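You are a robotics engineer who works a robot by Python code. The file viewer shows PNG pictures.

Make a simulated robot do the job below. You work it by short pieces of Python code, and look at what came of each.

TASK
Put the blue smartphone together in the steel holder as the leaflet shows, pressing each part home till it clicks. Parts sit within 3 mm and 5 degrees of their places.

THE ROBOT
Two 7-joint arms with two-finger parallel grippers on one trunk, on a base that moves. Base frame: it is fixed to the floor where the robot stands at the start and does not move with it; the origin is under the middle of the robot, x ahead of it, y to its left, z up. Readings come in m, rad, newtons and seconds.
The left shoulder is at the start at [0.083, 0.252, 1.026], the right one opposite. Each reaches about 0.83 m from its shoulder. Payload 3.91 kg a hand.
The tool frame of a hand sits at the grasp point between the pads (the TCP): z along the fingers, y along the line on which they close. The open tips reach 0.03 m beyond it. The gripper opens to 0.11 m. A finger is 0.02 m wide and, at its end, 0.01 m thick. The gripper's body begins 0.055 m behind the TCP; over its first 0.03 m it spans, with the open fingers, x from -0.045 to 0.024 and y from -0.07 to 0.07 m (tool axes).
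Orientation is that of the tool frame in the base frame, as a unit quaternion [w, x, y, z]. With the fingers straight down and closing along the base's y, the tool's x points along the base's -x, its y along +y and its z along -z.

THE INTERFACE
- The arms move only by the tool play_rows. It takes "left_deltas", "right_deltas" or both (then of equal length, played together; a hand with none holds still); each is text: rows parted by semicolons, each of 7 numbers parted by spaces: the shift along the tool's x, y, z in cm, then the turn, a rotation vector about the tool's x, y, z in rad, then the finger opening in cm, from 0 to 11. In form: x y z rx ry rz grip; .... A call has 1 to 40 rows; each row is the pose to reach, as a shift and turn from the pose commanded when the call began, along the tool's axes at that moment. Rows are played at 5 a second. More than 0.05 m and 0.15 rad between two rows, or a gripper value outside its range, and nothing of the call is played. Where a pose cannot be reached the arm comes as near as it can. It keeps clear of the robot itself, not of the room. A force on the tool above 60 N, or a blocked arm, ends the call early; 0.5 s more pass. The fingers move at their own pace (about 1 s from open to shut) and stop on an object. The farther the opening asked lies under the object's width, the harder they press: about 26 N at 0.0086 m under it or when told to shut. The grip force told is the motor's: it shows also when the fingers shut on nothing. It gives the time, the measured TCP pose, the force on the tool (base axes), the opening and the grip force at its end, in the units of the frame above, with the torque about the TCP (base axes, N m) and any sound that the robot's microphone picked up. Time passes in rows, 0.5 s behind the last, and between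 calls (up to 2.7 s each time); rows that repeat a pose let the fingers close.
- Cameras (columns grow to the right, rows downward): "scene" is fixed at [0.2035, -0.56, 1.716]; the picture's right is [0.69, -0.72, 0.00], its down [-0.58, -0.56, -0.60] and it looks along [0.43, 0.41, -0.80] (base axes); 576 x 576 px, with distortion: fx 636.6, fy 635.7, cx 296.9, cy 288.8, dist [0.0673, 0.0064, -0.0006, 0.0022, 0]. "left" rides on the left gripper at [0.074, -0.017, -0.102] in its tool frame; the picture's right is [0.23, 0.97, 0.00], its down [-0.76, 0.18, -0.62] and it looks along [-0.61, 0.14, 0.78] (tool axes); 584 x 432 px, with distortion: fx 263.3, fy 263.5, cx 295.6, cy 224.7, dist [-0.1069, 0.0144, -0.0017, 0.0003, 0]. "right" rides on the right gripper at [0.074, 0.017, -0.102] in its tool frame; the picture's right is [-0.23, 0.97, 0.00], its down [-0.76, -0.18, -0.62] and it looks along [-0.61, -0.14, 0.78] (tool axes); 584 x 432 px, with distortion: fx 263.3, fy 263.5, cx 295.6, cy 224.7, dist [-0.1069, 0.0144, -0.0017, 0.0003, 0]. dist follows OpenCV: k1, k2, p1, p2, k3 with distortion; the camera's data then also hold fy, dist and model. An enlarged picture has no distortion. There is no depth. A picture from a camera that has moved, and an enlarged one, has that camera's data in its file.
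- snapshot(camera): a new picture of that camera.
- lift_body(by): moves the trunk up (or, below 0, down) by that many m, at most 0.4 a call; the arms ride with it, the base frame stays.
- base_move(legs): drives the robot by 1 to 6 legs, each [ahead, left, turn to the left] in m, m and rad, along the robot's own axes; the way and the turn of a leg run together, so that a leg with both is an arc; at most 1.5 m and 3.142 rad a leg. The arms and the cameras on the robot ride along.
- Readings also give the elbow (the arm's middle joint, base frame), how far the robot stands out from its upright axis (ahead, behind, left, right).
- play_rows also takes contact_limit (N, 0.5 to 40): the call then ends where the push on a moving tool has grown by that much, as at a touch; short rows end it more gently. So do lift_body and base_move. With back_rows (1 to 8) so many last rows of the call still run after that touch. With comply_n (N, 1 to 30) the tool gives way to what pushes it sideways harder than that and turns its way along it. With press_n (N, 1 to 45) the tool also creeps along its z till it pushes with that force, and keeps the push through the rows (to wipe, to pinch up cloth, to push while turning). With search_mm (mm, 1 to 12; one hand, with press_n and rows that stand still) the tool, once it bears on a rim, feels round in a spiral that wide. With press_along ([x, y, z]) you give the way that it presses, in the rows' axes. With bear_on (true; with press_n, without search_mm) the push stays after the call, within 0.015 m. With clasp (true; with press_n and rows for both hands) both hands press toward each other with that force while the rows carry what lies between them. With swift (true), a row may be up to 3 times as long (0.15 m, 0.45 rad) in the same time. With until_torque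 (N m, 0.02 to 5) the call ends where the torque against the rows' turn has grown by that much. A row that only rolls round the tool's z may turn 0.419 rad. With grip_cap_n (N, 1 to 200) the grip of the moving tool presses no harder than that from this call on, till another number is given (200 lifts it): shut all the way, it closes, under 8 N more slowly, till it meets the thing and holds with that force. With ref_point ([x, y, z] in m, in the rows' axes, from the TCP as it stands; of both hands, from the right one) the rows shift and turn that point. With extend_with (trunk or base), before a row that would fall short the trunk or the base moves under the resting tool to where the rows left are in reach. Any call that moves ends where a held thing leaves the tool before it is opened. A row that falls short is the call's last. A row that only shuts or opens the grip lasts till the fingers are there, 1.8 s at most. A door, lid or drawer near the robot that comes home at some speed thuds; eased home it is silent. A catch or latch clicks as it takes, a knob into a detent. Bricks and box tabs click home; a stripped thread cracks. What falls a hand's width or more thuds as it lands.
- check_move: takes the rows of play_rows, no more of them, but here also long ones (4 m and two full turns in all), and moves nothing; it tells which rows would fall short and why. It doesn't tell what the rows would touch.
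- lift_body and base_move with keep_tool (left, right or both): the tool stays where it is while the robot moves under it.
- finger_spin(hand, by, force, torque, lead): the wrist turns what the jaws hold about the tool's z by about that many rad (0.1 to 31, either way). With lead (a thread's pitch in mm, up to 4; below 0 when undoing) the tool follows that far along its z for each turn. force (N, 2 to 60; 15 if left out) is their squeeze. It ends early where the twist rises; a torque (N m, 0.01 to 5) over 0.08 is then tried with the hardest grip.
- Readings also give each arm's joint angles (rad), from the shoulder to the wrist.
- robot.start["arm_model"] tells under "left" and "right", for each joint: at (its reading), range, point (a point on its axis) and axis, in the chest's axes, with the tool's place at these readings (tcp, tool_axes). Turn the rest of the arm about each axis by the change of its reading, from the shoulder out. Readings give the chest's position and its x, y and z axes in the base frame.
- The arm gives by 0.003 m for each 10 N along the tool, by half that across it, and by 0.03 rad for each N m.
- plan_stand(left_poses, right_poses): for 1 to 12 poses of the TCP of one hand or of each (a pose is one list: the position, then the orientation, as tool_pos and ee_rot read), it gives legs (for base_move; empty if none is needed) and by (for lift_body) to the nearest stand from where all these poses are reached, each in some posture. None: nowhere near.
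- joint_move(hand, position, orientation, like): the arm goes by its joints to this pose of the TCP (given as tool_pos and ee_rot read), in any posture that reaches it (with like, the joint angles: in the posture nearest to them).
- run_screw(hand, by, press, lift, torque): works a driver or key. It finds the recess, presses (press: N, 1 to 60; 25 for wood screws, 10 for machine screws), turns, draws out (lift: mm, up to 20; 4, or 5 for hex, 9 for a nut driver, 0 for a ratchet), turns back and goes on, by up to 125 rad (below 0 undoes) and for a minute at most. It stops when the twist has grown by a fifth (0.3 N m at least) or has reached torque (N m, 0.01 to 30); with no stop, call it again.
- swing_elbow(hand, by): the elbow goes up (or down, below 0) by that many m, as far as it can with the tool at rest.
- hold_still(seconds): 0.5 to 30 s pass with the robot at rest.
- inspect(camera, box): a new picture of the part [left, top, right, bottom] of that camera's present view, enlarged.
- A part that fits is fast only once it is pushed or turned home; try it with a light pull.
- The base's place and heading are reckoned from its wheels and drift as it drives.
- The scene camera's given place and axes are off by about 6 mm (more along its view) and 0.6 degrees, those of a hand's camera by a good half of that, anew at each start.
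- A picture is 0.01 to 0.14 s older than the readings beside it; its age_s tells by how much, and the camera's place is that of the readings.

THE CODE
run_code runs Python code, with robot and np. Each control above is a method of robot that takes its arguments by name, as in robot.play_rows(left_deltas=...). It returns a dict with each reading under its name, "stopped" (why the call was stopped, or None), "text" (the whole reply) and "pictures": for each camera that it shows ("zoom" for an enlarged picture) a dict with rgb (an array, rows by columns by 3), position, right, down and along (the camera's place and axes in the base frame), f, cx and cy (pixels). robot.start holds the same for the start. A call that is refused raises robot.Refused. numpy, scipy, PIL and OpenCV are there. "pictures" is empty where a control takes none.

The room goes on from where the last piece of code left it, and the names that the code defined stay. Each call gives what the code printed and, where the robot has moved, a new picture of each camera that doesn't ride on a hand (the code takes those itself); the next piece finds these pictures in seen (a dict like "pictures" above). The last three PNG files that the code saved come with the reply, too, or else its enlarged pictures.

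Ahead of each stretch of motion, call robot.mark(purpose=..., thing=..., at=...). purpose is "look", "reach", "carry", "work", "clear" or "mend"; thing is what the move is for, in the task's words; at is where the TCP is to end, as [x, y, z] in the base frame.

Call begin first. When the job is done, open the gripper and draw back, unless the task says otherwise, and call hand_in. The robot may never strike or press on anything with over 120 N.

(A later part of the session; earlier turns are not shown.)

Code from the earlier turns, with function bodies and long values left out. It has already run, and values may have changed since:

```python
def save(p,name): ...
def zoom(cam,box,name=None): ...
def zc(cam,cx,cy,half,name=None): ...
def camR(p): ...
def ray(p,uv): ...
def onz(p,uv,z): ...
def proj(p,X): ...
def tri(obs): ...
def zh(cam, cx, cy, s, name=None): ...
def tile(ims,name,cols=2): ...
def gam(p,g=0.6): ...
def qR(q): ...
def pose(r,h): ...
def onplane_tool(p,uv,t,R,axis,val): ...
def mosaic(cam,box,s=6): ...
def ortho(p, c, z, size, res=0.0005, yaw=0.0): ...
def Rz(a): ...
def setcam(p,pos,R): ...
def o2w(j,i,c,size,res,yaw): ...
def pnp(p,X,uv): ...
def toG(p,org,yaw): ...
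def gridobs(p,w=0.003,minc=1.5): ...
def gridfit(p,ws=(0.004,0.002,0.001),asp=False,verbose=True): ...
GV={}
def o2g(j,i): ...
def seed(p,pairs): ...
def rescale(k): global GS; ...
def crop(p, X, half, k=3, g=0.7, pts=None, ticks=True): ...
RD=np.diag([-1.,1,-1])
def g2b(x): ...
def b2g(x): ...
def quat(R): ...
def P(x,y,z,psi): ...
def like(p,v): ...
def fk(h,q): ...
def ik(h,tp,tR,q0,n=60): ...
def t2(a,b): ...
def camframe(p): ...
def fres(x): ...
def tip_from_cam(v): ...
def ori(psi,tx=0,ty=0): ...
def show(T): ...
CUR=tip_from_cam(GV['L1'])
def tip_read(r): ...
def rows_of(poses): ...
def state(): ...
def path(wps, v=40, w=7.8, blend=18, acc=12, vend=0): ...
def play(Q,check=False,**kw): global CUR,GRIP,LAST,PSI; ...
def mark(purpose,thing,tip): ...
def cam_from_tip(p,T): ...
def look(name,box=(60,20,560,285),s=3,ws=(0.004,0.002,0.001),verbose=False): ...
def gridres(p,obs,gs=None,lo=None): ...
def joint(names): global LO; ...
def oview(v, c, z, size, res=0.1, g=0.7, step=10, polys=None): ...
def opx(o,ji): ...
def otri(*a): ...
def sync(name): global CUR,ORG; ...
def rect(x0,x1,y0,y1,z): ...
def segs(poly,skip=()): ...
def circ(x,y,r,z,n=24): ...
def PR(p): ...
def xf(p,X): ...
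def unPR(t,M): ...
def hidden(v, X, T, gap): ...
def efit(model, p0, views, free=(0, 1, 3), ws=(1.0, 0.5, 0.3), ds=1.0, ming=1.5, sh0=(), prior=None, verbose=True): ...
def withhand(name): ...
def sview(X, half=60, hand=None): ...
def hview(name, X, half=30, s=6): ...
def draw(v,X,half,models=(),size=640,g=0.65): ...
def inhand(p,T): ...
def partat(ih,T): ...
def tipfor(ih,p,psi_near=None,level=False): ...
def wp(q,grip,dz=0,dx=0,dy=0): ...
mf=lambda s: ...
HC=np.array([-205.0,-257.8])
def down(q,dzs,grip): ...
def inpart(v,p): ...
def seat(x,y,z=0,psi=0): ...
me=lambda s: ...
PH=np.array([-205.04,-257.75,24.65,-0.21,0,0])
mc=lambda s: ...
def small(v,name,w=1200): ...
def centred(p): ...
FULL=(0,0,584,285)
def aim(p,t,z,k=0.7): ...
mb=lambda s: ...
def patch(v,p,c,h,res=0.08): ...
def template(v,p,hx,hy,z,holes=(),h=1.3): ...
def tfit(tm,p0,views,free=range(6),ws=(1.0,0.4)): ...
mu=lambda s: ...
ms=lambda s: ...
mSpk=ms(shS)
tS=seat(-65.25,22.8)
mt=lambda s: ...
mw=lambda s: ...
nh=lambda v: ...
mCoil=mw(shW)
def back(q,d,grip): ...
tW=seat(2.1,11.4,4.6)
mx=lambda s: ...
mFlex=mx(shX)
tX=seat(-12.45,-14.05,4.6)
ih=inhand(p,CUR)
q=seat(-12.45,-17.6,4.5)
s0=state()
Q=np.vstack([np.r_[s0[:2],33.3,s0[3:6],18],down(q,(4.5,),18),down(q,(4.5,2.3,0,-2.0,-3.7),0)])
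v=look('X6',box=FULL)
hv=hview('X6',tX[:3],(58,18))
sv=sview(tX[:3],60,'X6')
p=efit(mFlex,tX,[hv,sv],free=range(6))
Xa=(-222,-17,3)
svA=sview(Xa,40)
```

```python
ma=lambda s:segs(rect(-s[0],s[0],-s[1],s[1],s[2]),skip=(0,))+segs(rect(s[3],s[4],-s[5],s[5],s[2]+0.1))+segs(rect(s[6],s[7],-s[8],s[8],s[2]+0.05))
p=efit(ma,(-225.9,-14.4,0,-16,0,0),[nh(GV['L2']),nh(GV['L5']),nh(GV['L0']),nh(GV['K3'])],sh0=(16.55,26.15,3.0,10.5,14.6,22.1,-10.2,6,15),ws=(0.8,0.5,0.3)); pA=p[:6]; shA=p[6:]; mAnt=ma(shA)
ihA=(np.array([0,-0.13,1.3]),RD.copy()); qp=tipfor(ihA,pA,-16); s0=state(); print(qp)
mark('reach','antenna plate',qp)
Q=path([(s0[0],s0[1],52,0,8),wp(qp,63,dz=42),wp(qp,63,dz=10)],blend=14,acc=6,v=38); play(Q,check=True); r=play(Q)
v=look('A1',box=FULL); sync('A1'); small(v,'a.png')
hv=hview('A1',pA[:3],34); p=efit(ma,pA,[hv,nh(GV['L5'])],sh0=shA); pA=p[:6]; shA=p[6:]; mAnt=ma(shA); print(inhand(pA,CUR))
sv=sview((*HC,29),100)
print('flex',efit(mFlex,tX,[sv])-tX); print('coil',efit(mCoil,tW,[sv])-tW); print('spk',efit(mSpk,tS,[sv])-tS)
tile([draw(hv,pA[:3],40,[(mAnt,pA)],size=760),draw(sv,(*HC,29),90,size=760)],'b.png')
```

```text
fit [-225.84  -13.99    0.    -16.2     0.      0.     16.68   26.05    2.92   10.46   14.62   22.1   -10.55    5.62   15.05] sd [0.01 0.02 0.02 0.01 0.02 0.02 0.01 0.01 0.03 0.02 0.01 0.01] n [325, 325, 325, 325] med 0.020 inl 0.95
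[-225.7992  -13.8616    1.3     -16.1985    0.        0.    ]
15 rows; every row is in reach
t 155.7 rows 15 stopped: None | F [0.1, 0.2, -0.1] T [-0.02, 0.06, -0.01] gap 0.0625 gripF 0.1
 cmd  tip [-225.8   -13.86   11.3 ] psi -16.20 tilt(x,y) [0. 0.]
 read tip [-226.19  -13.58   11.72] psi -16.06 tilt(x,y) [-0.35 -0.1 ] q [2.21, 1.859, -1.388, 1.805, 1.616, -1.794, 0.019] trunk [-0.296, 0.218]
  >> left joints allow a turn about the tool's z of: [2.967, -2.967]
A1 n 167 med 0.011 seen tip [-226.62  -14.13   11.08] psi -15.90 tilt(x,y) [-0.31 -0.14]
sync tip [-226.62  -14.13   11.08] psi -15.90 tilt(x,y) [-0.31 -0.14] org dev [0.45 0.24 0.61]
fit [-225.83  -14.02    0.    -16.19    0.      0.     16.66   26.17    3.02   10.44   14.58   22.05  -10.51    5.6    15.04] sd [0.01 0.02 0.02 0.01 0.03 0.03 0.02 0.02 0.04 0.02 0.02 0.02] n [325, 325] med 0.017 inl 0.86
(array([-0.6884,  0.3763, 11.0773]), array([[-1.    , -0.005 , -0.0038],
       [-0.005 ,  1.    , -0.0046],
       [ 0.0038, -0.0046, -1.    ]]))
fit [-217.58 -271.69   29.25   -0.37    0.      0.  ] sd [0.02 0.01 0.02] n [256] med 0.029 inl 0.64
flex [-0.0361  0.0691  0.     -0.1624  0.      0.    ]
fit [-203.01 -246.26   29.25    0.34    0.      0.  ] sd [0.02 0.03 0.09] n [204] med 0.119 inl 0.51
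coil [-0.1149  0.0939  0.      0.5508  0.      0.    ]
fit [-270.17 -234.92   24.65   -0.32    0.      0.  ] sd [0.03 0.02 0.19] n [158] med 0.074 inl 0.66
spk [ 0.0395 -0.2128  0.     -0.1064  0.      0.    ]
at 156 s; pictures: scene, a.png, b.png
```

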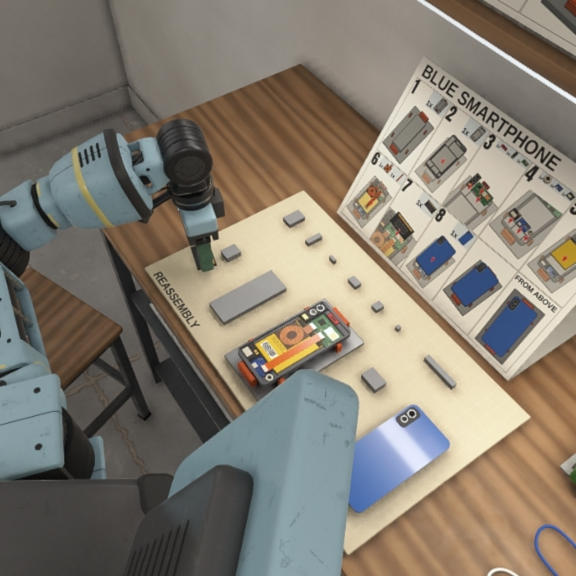

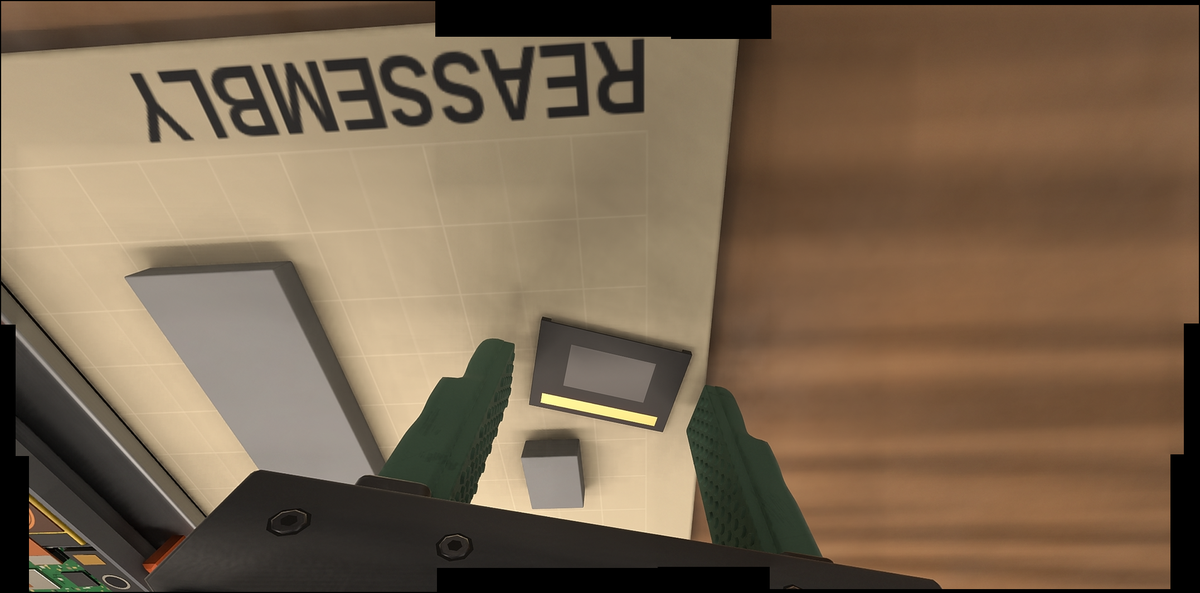

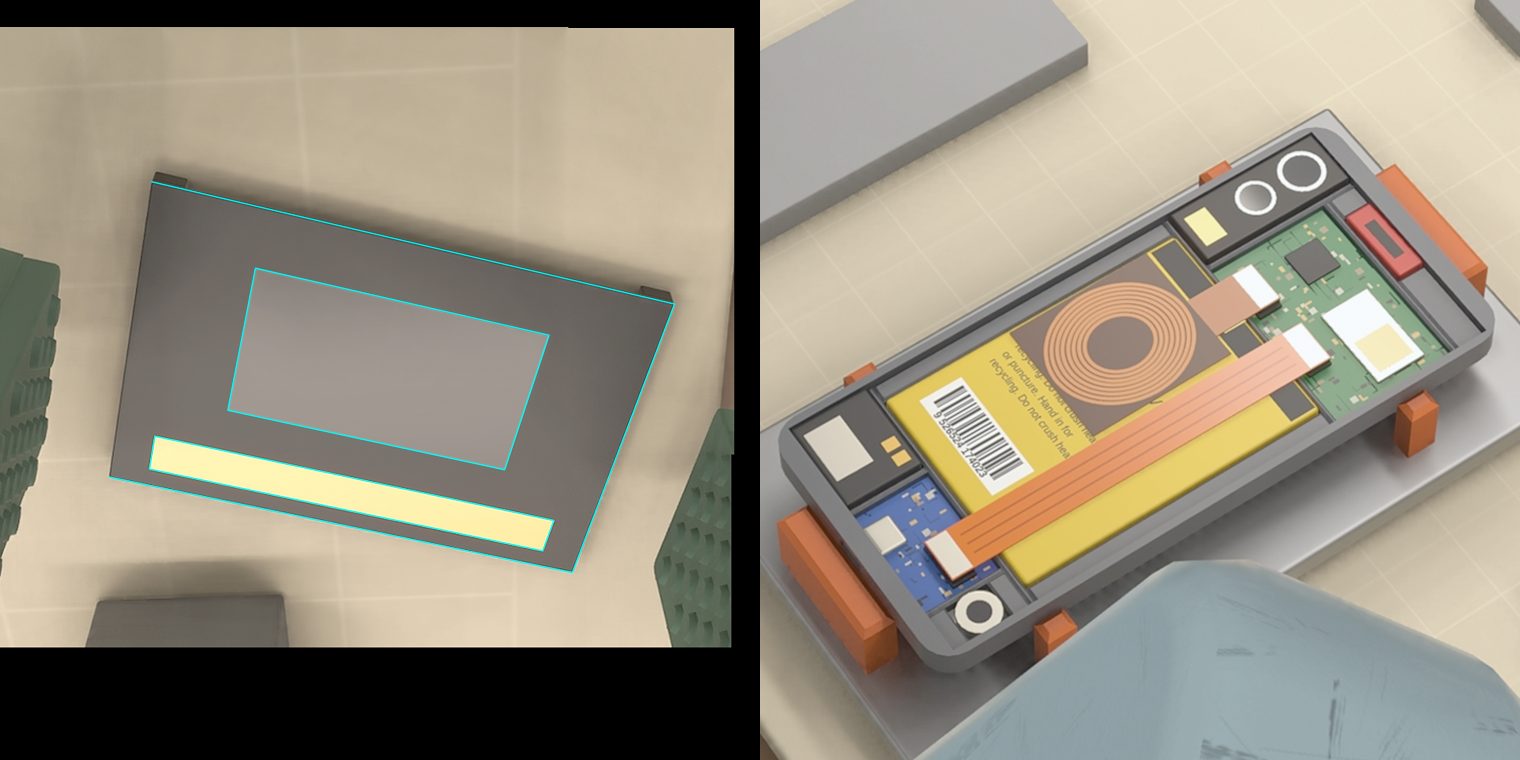

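```python
qp=tipfor(ihA,pA,-16); qp[2]=1.35
Q=down(qp,(6.5,2.2,0),63); Q=np.vstack([Q,np.r_[Q[-1,:6],0]])
r=play(Q,grip_cap_n=11)
v=look('A2',box=FULL); sync('A2')
hv=hview('A2',pA[:3],34); sv=sview(pA[:3],40,'A2')
p=efit(mAnt,centred(pA),[hv,sv],free=range(6)); ih=inhand(p,CUR); print(ih)
tile([draw(hv,pA[:3],40,[(mAnt,p)]),draw(sv,pA[:3],40,[(mAnt,p)])],'b.png')
```

```text
t 157.6 rows 4 stopped: None | F [-0.8, 0.1, 0.6] T [0.02, -0.02, 0.0] gap 0.0517 gripF 10.3
 cmd  tip [-225.79  -13.89    1.35] psi -16.19 tilt(x,y) [0. 0.]
 read tip [-224.92  -13.69    1.08] psi -16.31 tilt(x,y) [ 0.11 -0.  ] q [2.194, 1.861, -1.407, 1.81, 1.606, -1.766, 0.016] trunk [-0.296, 0.218]
  >> left joints allow a turn about the tool's z of: [2.967, -2.967]
A2 n 154 med 0.010 seen tip [-225.47  -13.63    0.69] psi -16.20 tilt(x,y) [ 0.23 -0.02]
sync tip [-225.47  -13.63    0.69] psi -16.20 tilt(x,y) [ 0.23 -0.02] org dev [ 0.37 -0.14  0.24]
fit [-225.88  -13.61    0.4   -16.06   -0.09    0.28] sd [0.03 0.02 0.06 0.07 0.13 0.1 ] n [302, 25] med 0.010 inl 0.93
(array([ 0.3931, -0.1017,  0.2947]), array([[-1.    ,  0.0024, -0.0034],
       [ 0.0024,  1.    ,  0.0068],
       [ 0.0035,  0.0068, -1.    ]]))
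at 158 s; pictures: scene, b.png
```

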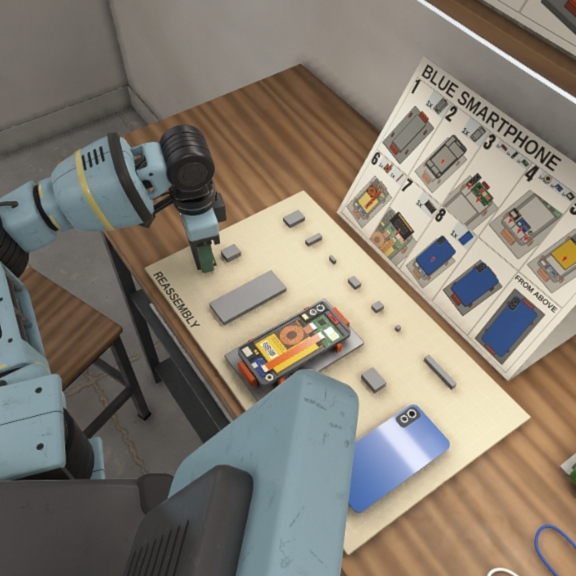

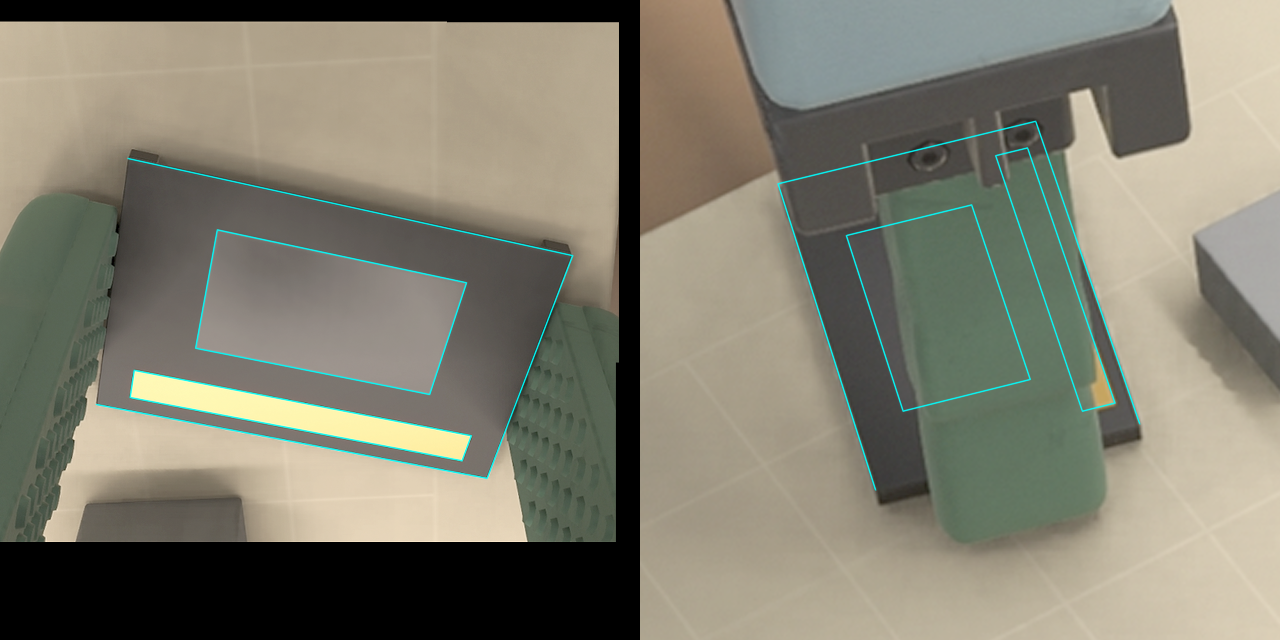

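```python
tA=seat(49.7,-8.8,2.3); q=tipfor(ih,tA,0,level=True); s0=state(); print(q)
mark('carry','antenna plate',q)
Q=path([wp(s0,0,dz=42),wp(q,0,dz=19),wp(q,0,dz=6.5)],blend=12,acc=5,v=36); r=play(Q)
v=look('A3',box=FULL); sync('A3')
pp=partat(ih,CUR); hv=hview('A3',pp[:3],36); sv=sview(pp[:3],40,'A3')
p=efit(mAnt,pp,[hv,sv],free=range(6)); print(inhand(p,CUR),tA)
tile([draw(hv,pp[:3],42,[(mAnt,p)]),draw(sv,pp[:3],45,[(mAnt,p)])],'b.png')
```

```text
[-154.9788 -266.6328   27.2447   -0.3481    0.        0.    ]
t 161.1 rows 16 stopped: None | F [0.7, 0.7, -0.2] T [-0.01, 0.03, 0.01] gap 0.0517 gripF 10.8
 cmd  tip [-154.98 -266.63   33.74] psi -0.35 tilt(x,y) [0. 0.]
 read tip [-156.78 -268.72   33.73] psi -0.58 tilt(x,y) [-0.13  0.1 ] q [2.194, 1.262, -1.314, 1.881, 1.672, -1.84, 0.972] trunk [-0.296, 0.218]
  >> left joints allow a turn about the tool's z of: [3.84, -1.92]
A3 n 564 med 0.018 seen tip [-155.97 -267.48   34.57] psi -0.45 tilt(x,y) [-0.  0.]
sync tip [-155.97 -267.48   34.57] psi -0.45 tilt(x,y) [-0.  0.] org dev [-0.88 -0.93 -0.68]
fit [-156.1  -267.58   33.82   -0.27   -0.47   -0.54] sd [0.05 0.02 0.09 0.13 0.21 0.12] n [301, 123] med 0.043 inl 0.78
(array([ 0.1275, -0.0953,  0.7529]), array([[-1.    ,  0.0031,  0.0095],
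       [ 0.0031,  1.    ,  0.008 ],
       [-0.0094,  0.008 , -0.9999]])) [-155.3726 -266.7321   26.95     -0.21      0.        0.    ]
at 161 s; pictures: scene, b.png
```

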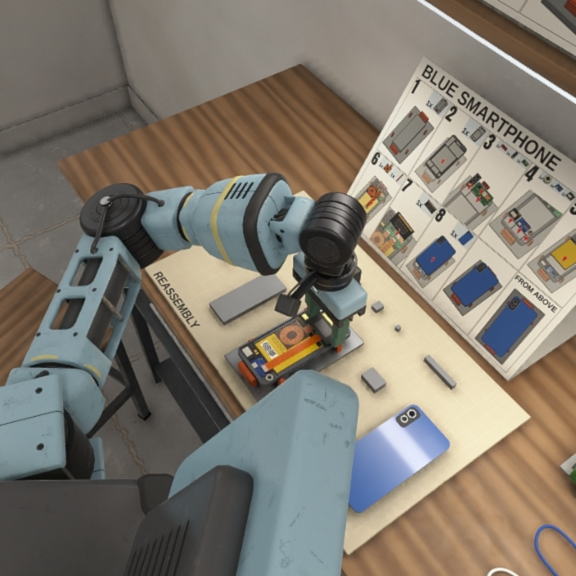

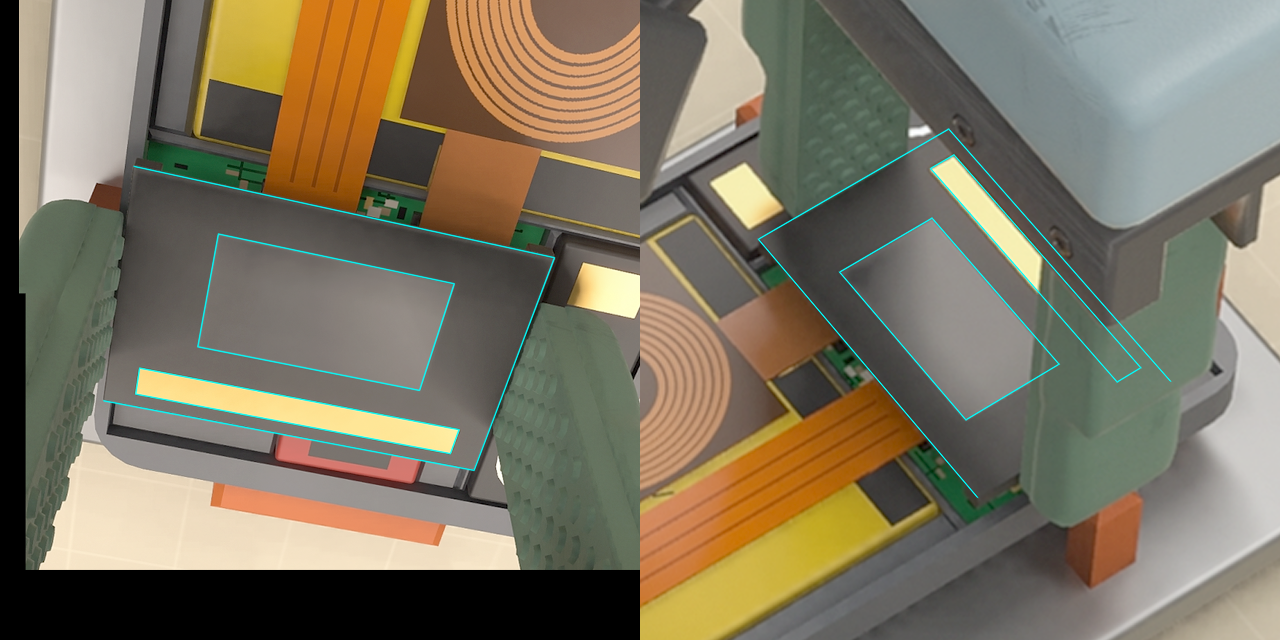

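```python
ih=inhand(p,CUR); q=aim(p,tA,30.6,0.9); q[3]=state()[3]
r=play(down(q,(2.6,0.7,0),0))
v=look('A4',box=FULL); sync('A4'); p=partat(ih,CUR); print(p,tA); small(v,'a.png',800)
```

```text
t 161.9 rows 3 stopped: None | F [-0.6, -0.5, -0.8] T [0.01, 0.01, -0.02] gap 0.0517 gripF 10.2
 cmd  tip [-155.32 -266.72   30.6 ] psi -0.45 tilt(x,y) [-0.  0.]
 read tip [-155.13 -266.52   30.09] psi -0.58 tilt(x,y) [-0.13  0.1 ] q [2.185, 1.265, -1.316, 1.881, 1.667, -1.833, 0.967] trunk [-0.296, 0.218]
  >> left joints allow a turn about the tool's z of: [3.84, -1.92]
A4 n 547 med 0.016 seen tip [-154.83 -266.47   30.87] psi -0.48 tilt(x,y) [0.   0.02]
sync tip [-154.83 -266.47   30.87] psi -0.48 tilt(x,y) [0.   0.02] org dev [-0.45 -0.09 -0.53]
[-154.9595 -266.5613   30.113    -0.3056   -0.4611   -0.5221] [-155.3726 -266.7321   26.95     -0.21      0.        0.    ]
at 162 s; pictures: scene, a.png
```

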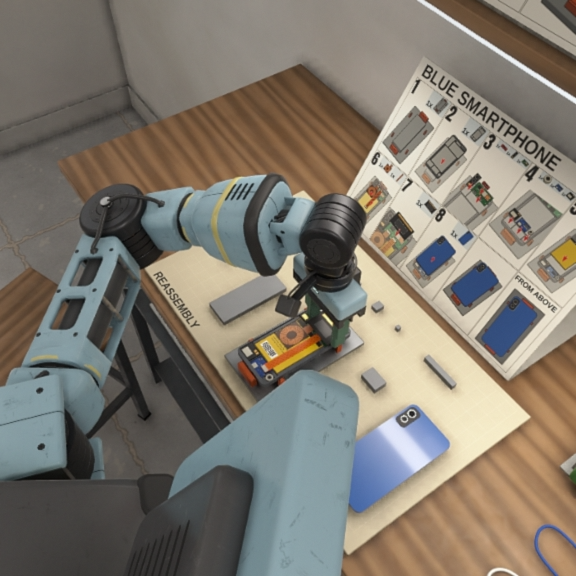

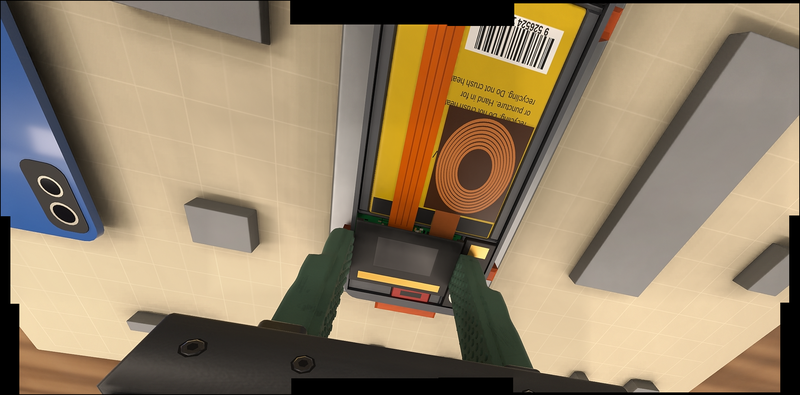

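```python
q=aim(p,tA,30.4,0.6); q[3]=state()[3]
r=play([np.r_[q,0],np.r_[q,0],np.r_[q,57]])
v=look('A5',box=FULL); sync('A5'); print(partat(ih,CUR),tA)
hv=hview('A5',tA[:3],36); sv=sview(tA[:3],40,'A5')
p=efit(mAnt,tA+[0,0,1.2,0,0,0],[hv,sv],free=range(6))
tile([draw(hv,tA[:3],42,[(mAnt,p)]),draw(sv,tA[:3],45,[(mAnt,p)])],'b.png')
```

```text
t 162.8 rows 3 stopped: None | F [0.5, -0.3, -0.6] T [-0.01, 0.04, -0.01] gap 0.057 gripF 0.1
 cmd  tip [-155.08 -266.57   30.4 ] psi -0.48 tilt(x,y) [0.   0.02]
 read tip [-155.18 -266.53   30.24] psi -0.58 tilt(x,y) [-0.13  0.1 ] q [2.185, 1.265, -1.316, 1.881, 1.667, -1.833, 0.967] trunk [-0.296, 0.218]
  >> left_mean force: [-0.43, -0.09, -0.13]
  >> right_mean force: [-0.1, 0.07, -0.09]
  >> left joints allow a turn about the tool's z of: [3.84, -1.92]
A5 n 536 med 0.016 seen tip [-154.86 -266.28   30.17] psi -0.49 tilt(x,y) [-0.01  0.04]
sync tip [-154.86 -266.28   30.17] psi -0.49 tilt(x,y) [-0.01  0.04] org dev [-0.25 -0.08 -0.02]
[-154.9877 -266.3746   29.4151   -0.3092   -0.4742   -0.5032] [-155.3726 -266.7321   26.95     -0.21      0.        0.    ]
fit [-155.82 -266.73   28.2     0.63   -0.42   -0.55] sd [0.04 0.02 0.07 0.08 0.16 0.11] n [325, 154] med 0.046 inl 0.78
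at 163 s; pictures: scene, b.png
```

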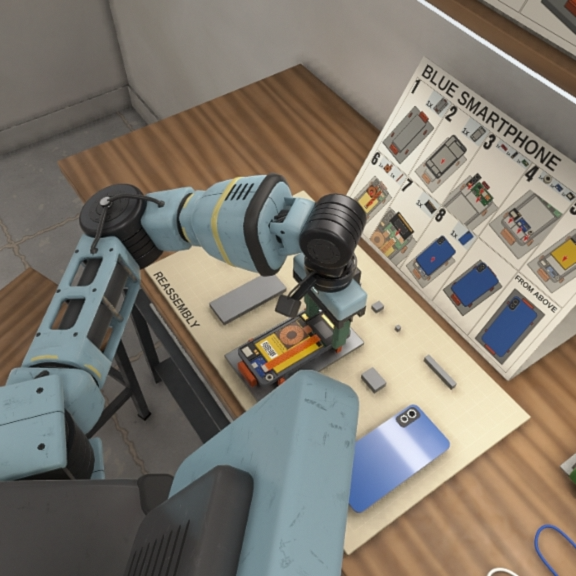

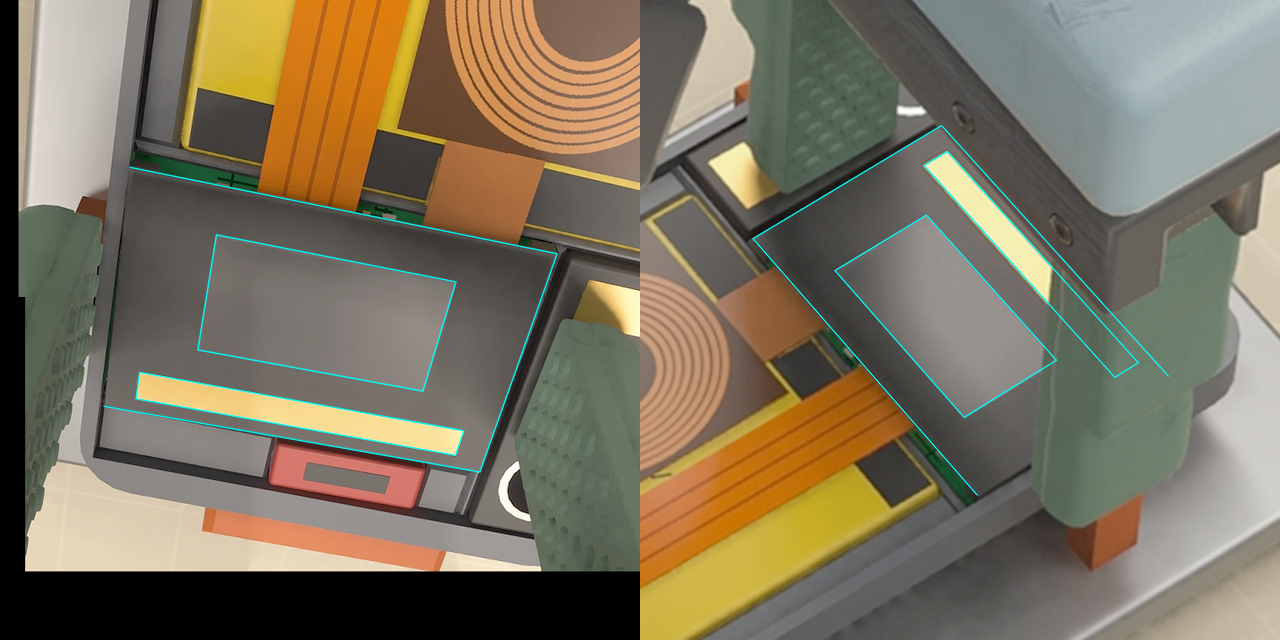

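```python
q=seat(49.8,-9.0,5.3); mark('work','antenna plate',q); s0=state()
qa=q.copy(); qa[0]-=0.6; qa[3]+=0.3
Q=np.vstack([np.r_[s0[:2],34.5,s0[3:6],57],down(qa,(5,),57),down(qa,(5,2.6,1.0),20),down(q,(-0.3,-2.2,-3.7),20)])
r=play(Q)
v=look('A6',box=FULL)
hv=hview('A6',tA[:3],36); sv=sview(tA[:3],40,'A6')
p=efit(mAnt,tA,[hv,sv],free=range(6)); print(seat(49.8,-9.0,2.3))
tile([draw(hv,tA[:3],42,[(mAnt,p)]),draw(sv,tA[:3],45,[(mAnt,p)])],'b.png')
Xv=(-203,-472,18.4)
tile([oview(v_,Xv,18.4,(92,180),0.19,step=10,g=0.7) for v_ in (GV['S0'],GV['R0'],GV['L1'])],'a.png',3)
```

```text
t 166.6 rows 8 stopped: None | F [0.2, 0.2, 8.5] T [0.07, 0.04, -0.01] gap 0.0213 gripF 0.1
 cmd  tip [-155.27 -266.93   26.25] psi -0.21 tilt(x,y) [0. 0.]
 read tip [-156.06 -267.49   30.45] psi 0.11 tilt(x,y) [ 0.01 -0.11] q [2.18, 1.265, -1.312, 1.887, 1.665, -1.831, 0.981] trunk [-0.296, 0.218]
  >> left joints allow a turn about the tool's z of: [3.84, -1.92]
  >> heard: snap
A6 n 550 med 0.016 seen tip [-155.74 -266.99   29.88] psi 0.11 tilt(x,y) [-0.  -0.1]
fit [-155.55 -266.27   26.96    1.84    1.7    -0.84] sd [0.23 0.2  0.4  0.44 1.01 0.39] n [166, 81] med 0.058 inl 0.74
[-155.2733 -266.9325   26.95     -0.21      0.        0.    ]
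at 167 s; pictures: scene, b.png, a.png
```

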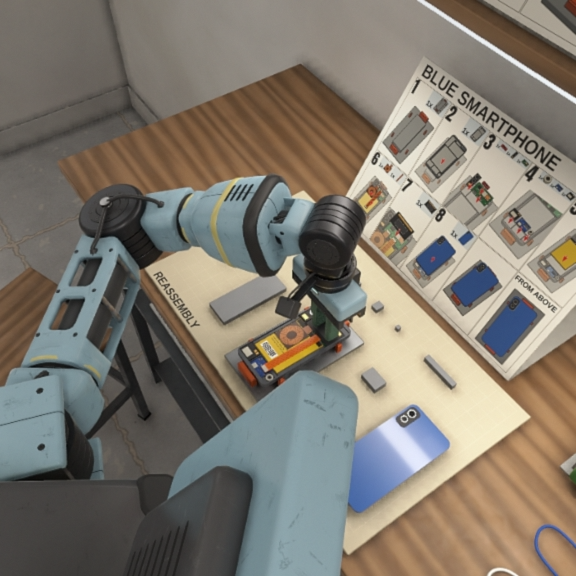

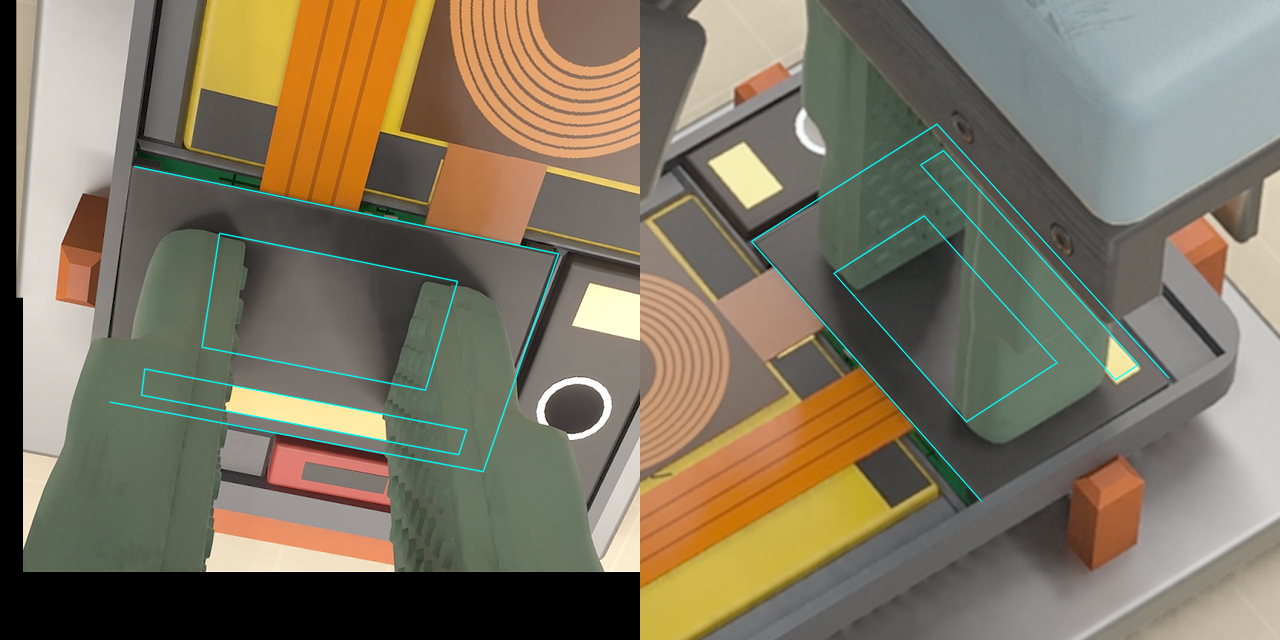

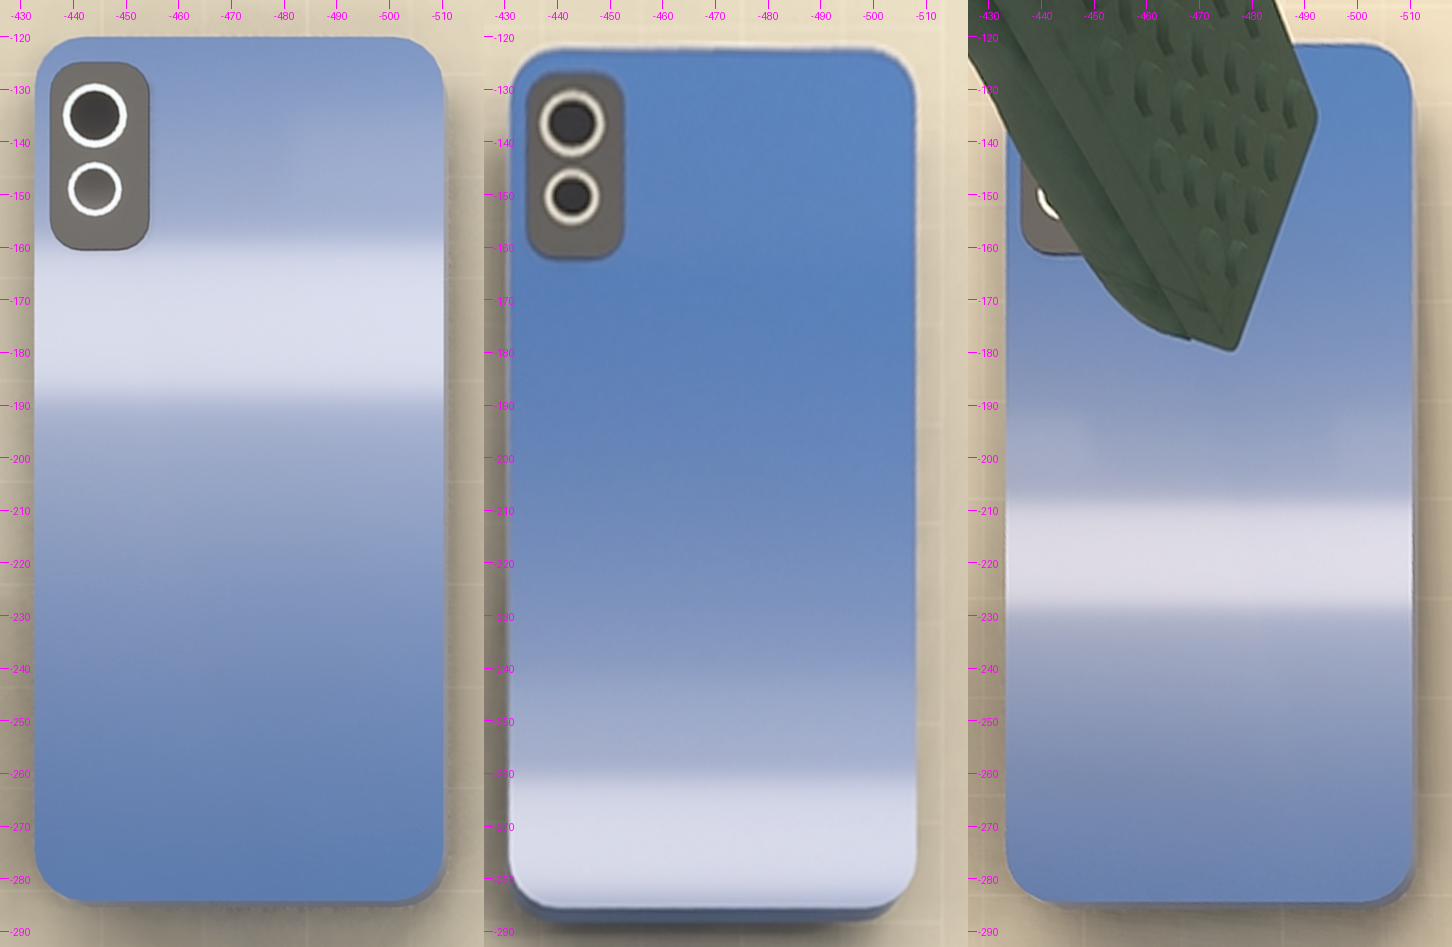

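```python
def mv(s): return [((-70,k*s[1],0),(70,k*s[1],0)) for k in(1,-1)]+[((k*s[0],-27,0),(k*s[0],27,0)) for k in(1,-1)]+segs(circ(s[2],s[3],s[4],s[5]))+segs(circ(s[6],s[3],s[7],s[5]))
vs=[GV['S0'],GV['R0']]+[withhand(n) for n in ('T1','X1','A3','X3','L7')]
ml=lambda s:segs(circ(0,0,s[0],0))+segs(circ(s[1],0,s[2],0))
pl=efit(ml,(-133.7,-443.3,15.6,0,0,0),[vs[i] for i in (0,1,3,4,5)],free=(0,1,2),sh0=(6.05,-14,5.07),ws=(0.6,0.4,0.3))
p=efit(mv,(-201.1,-470.7,14.6,0,0,0),vs,free=(0,1,2,3),sh0=(82.4,38.9,pl[0]+201.1,pl[1]+470.7,6.05,pl[2]-14.6,pl[0]+201.1-14,5.07),ws=(1.0,0.5,0.3)); pV=p[:6]; shV=p[6:]; mCov=mv(shV)
tile([draw(vs[3],(-140,-445,14),30,[(mCov,pV)]),draw(vs[4],(-140,-445,14),30,[(mCov,pV)]),draw(vs[2],(-270,-450,14),30,[(mCov,pV)]),draw(GV['U3'],(-270,-450,14),30,[(mCov,pV)])],'a.png')
```

```text
fit [-133.69 -443.15   15.64    0.      0.      0.      6.09  -13.99    5.08] sd [0.02 0.02 0.02 0.02 0.03 0.02] n [48, 48, 48, 48, 16] med 0.027 inl 0.91
fit [-200.67 -470.39   14.66   -0.03    0.      0.     82.49   39.04   66.96   27.28    6.08    0.99   52.97    5.07] sd [0.01 0.01 0.01 0.01 0.01 0.   0.02 0.02 0.02 0.02 0.02 0.01] n [436, 433, 156, 207, 172, 157, 188] med 0.018 inl 0.94
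at 167 s; pictures: a.png
```

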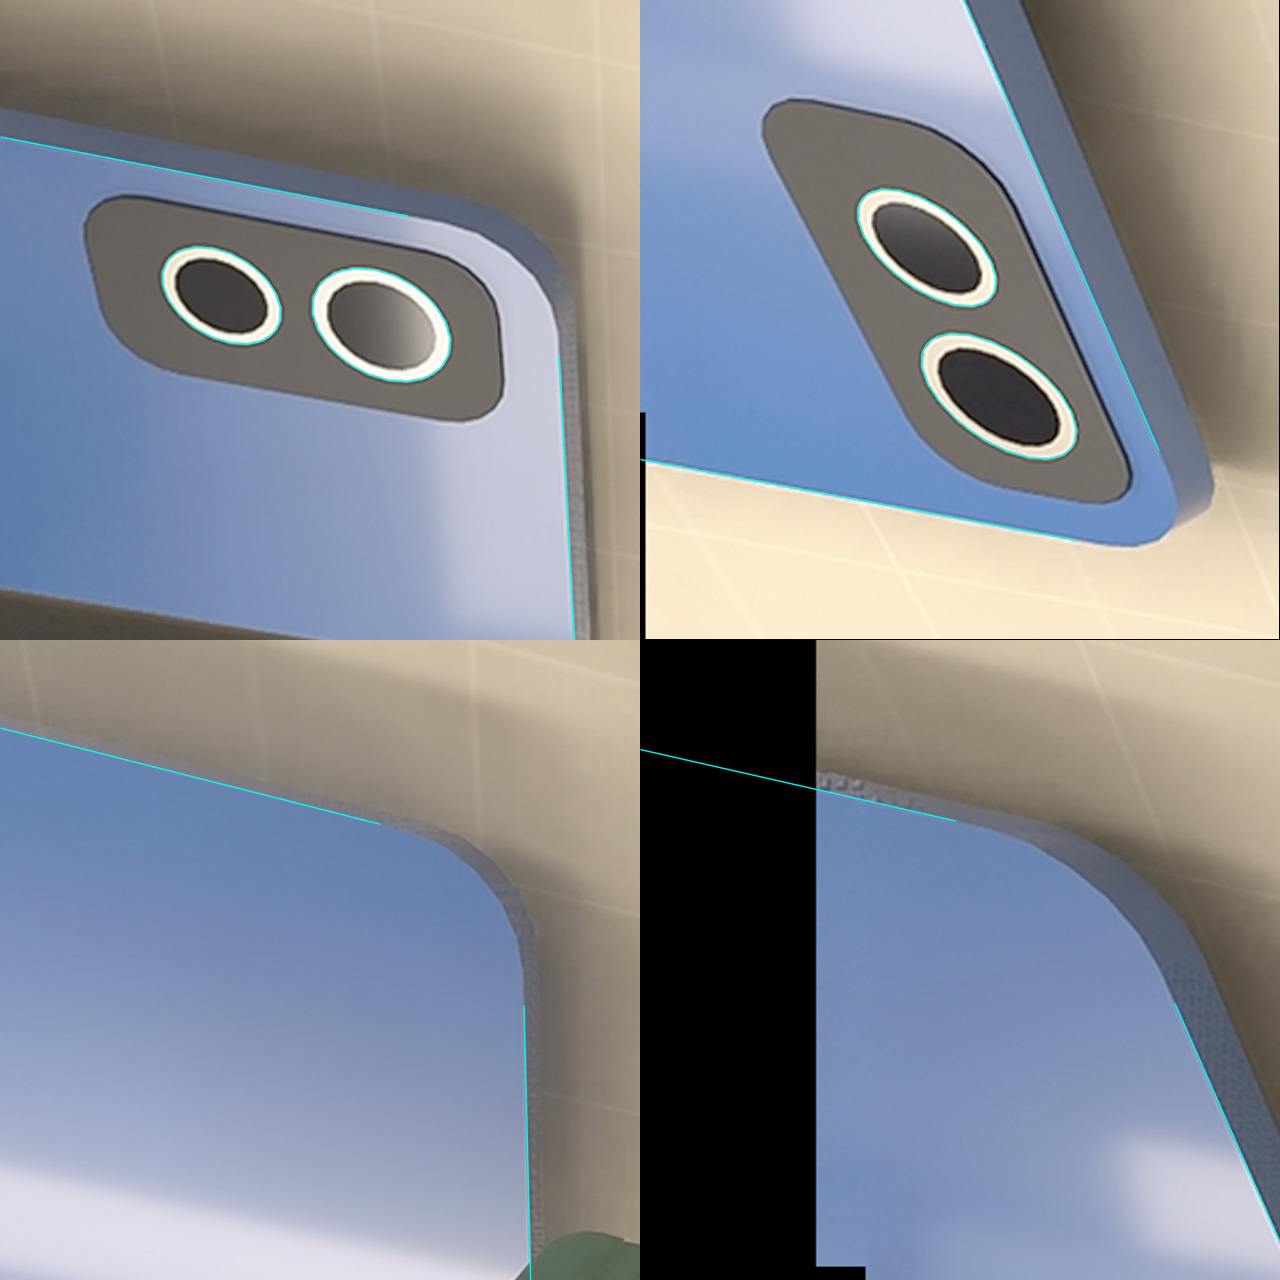

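```python
ihV=(np.array([0,-0.13,-9.5]),RD.copy()); qp=tipfor(ihV,pV,0); s0=state(); print(qp)
mark('reach','blue back cover',qp)
Q=path([(s0[0],s0[1],54,0,32),wp(qp,91,dz=46),wp(qp,91,dz=19)],blend=14,acc=6,v=36); play(Q,check=True); r=play(Q)
v=look('V1',box=FULL); sync('V1'); small(v,'a.png')
p=efit(mCov,pV,[withhand('V1'),GV['S0']],free=range(6)); print(inhand(p,CUR))
sv=sview((*HC,29),100); pAf=efit(mAnt,tA,[sv,withhand('V1')],free=(0,1,3))
tile([draw(sv,(*HC,29),90,[(mAnt,pAf)],size=760)],'b.png',1)
```

```text
[-200.6688 -470.2599    5.1579   -0.0331    0.        0.    ]
13 rows; every row is in reach
t 169.5 rows 13 stopped: None | F [0.2, 0.2, -0.3] T [-0.01, 0.01, 0.04] gap 0.0897 gripF 0.0
 cmd  tip [-200.67 -470.26   24.16] psi -0.03 tilt(x,y) [0. 0.]
 read tip [-201.77 -471.4    23.45] psi 0.11 tilt(x,y) [0.1  0.13] q [2.257, 0.777, -1.429, 1.895, 1.705, -1.747, 1.485] trunk [-0.296, 0.218]
  >> left joints allow a turn about the tool's z of: [4.363, -1.571]
V1 n 187 med 0.013 seen tip [-200.15 -470.18   23.7 ] psi 0.15 tilt(x,y) [0.19 0.03]
sync tip [-200.15 -470.18   23.7 ] psi 0.15 tilt(x,y) [0.19 0.03] org dev [-1.44 -0.61 -0.24]
fit [-200.65 -470.38   14.6    -0.03    0.09   -0.01] sd [0.01 0.01 0.02 0.01 0.03 0.02] n [314, 436] med 0.011 inl 1.00
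(array([ 0.4979, -0.2306,  9.103 ]), array([[-1.    , -0.0031,  0.0006],
       [-0.0031,  1.    ,  0.0017],
       [-0.0006,  0.0017, -1.    ]]))
fit [-155.54 -266.62   26.95    0.67    0.      0.  ] sd [0.02 0.05 0.1 ] n [20, 158] med 0.055 inl 0.75
at 170 s; pictures: scene, a.png, b.png
```

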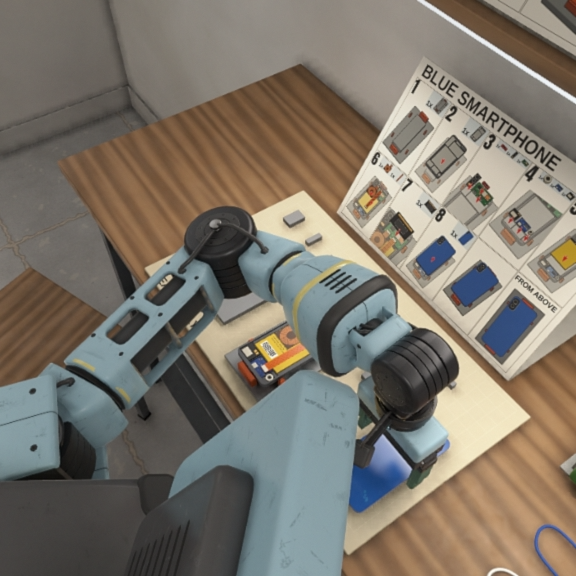

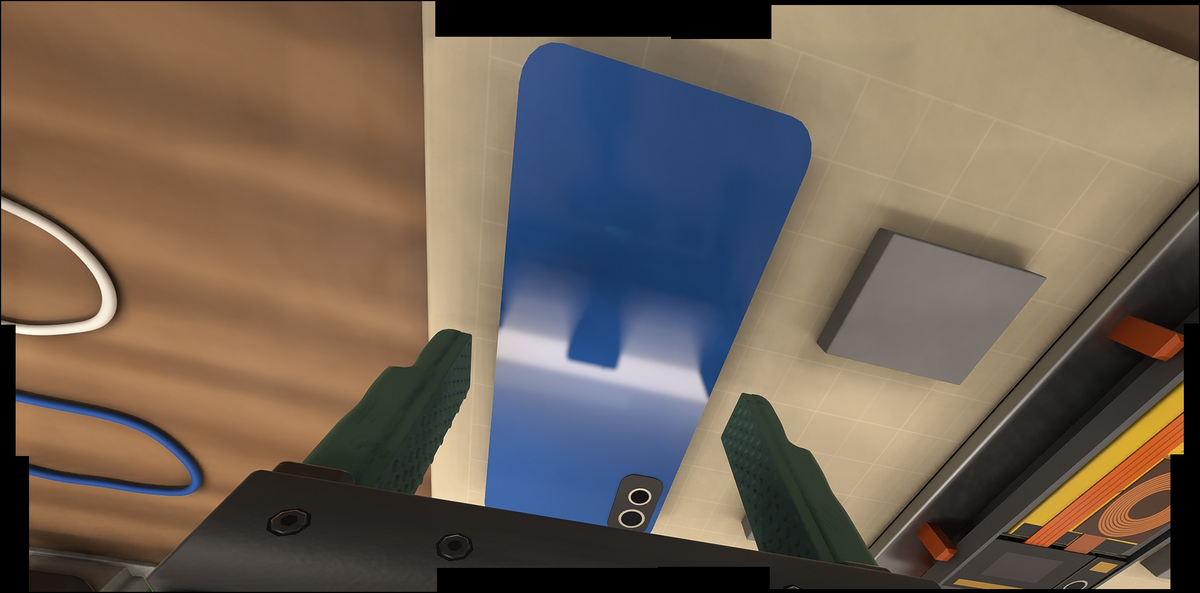

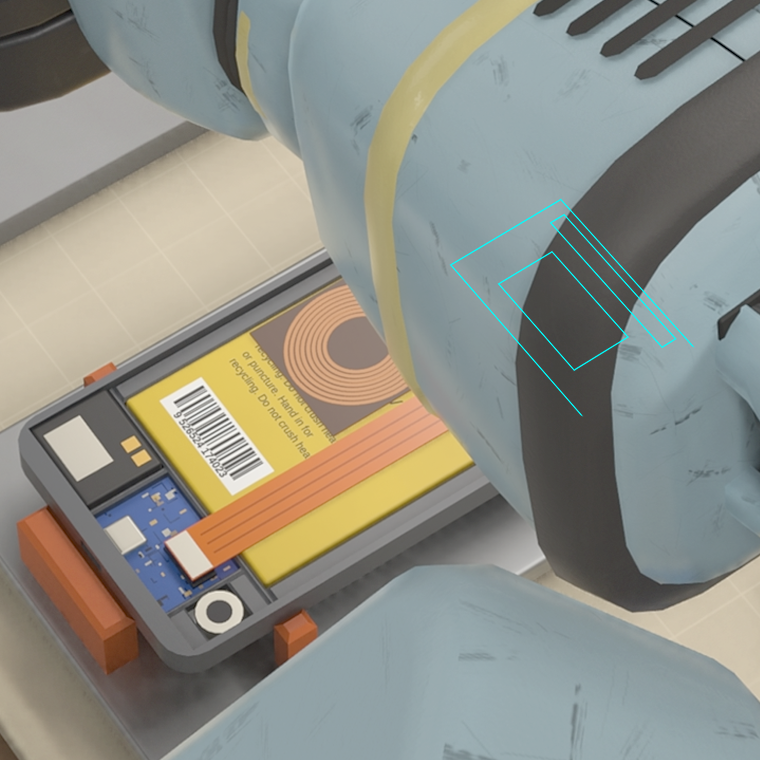

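```python
hI=hview('V1',seat(25,0,5)[:3],(58,40))
print('flex',efit(mFlex,tX,[hI,sv],free=(0,1,2,3))-tX); print('coil',efit(mCoil,tW+[0,0,0,.5,0,0],[hI,sv],free=(0,1,2,3))-tW)
o=oview(inpart(hI,PH),(25,0),5.3,(90,125),0.15,g=0.6); save(o,'a.png')
Q=down(qp,(14,7,2,0),91); Q=np.vstack([Q,np.r_[Q[-1,:6],0]])
r=play(Q,grip_cap_n=24)
v=look('V2',box=FULL); sync('V2')
sv=sview(pV[:3],100,'V2')
p=efit(mCov,centred(pV),[withhand('V2'),sv],free=range(6)); ih=inhand(p,CUR); print(ih)
tile([draw(GV['V2'],pV[:3]+[-20,0,0],105,[(mCov,p)],size=760)],'b.png',1)
```

```text
fit [-217.51 -271.59   29.07   -0.38    0.      0.  ] sd [0.03 0.04 0.03 0.04] n [100, 166] med 0.037 inl 0.57
flex [ 0.0306  0.161  -0.1804 -0.1726  0.      0.    ]
fit [-203.02 -246.14   28.91    0.39    0.      0.  ] sd [0.03 0.06 0.04 0.09] n [87, 122] med 0.104 inl 0.52
coil [-0.1228  0.2215 -0.3414  0.6008  0.      0.    ]
t 171.5 rows 5 stopped: None | F [-0.7, -0.7, 0.4] T [0.0, 0.0, 0.02] gap 0.0772 gripF 26.0
 cmd  tip [-200.67 -470.26    5.16] psi -0.03 tilt(x,y) [0. 0.]
 read tip [-200.9  -470.92    6.26] psi -0.35 tilt(x,y) [-0.32 -0.26] q [2.222, 0.787, -1.438, 1.918, 1.667, -1.714, 1.48] trunk [-0.296, 0.218]
  >> left joints allow a turn about the tool's z of: [4.363, -1.571]
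V2 n 149 med 0.014 seen tip [-200.41 -470.36    5.44] psi -0.29 tilt(x,y) [-0.29 -0.33]
sync tip [-200.41 -470.36    5.44] psi -0.29 tilt(x,y) [-0.29 -0.33] org dev [-0.36 -0.26  0.82]
fit [-200.8  -470.46   14.74   -0.02    0.07    0.1 ] sd [0.01 0.01 0.03 0.01 0.05 0.04] n [220, 97] med 0.009 inl 0.96
(array([ 0.3421, -0.1449, -9.3031]), array([[-1.    ,  0.0047, -0.0075],
       [ 0.0048,  1.    , -0.0062],
       [ 0.0075, -0.0063, -1.    ]]))
at 172 s; pictures: scene, a.png, b.png
```

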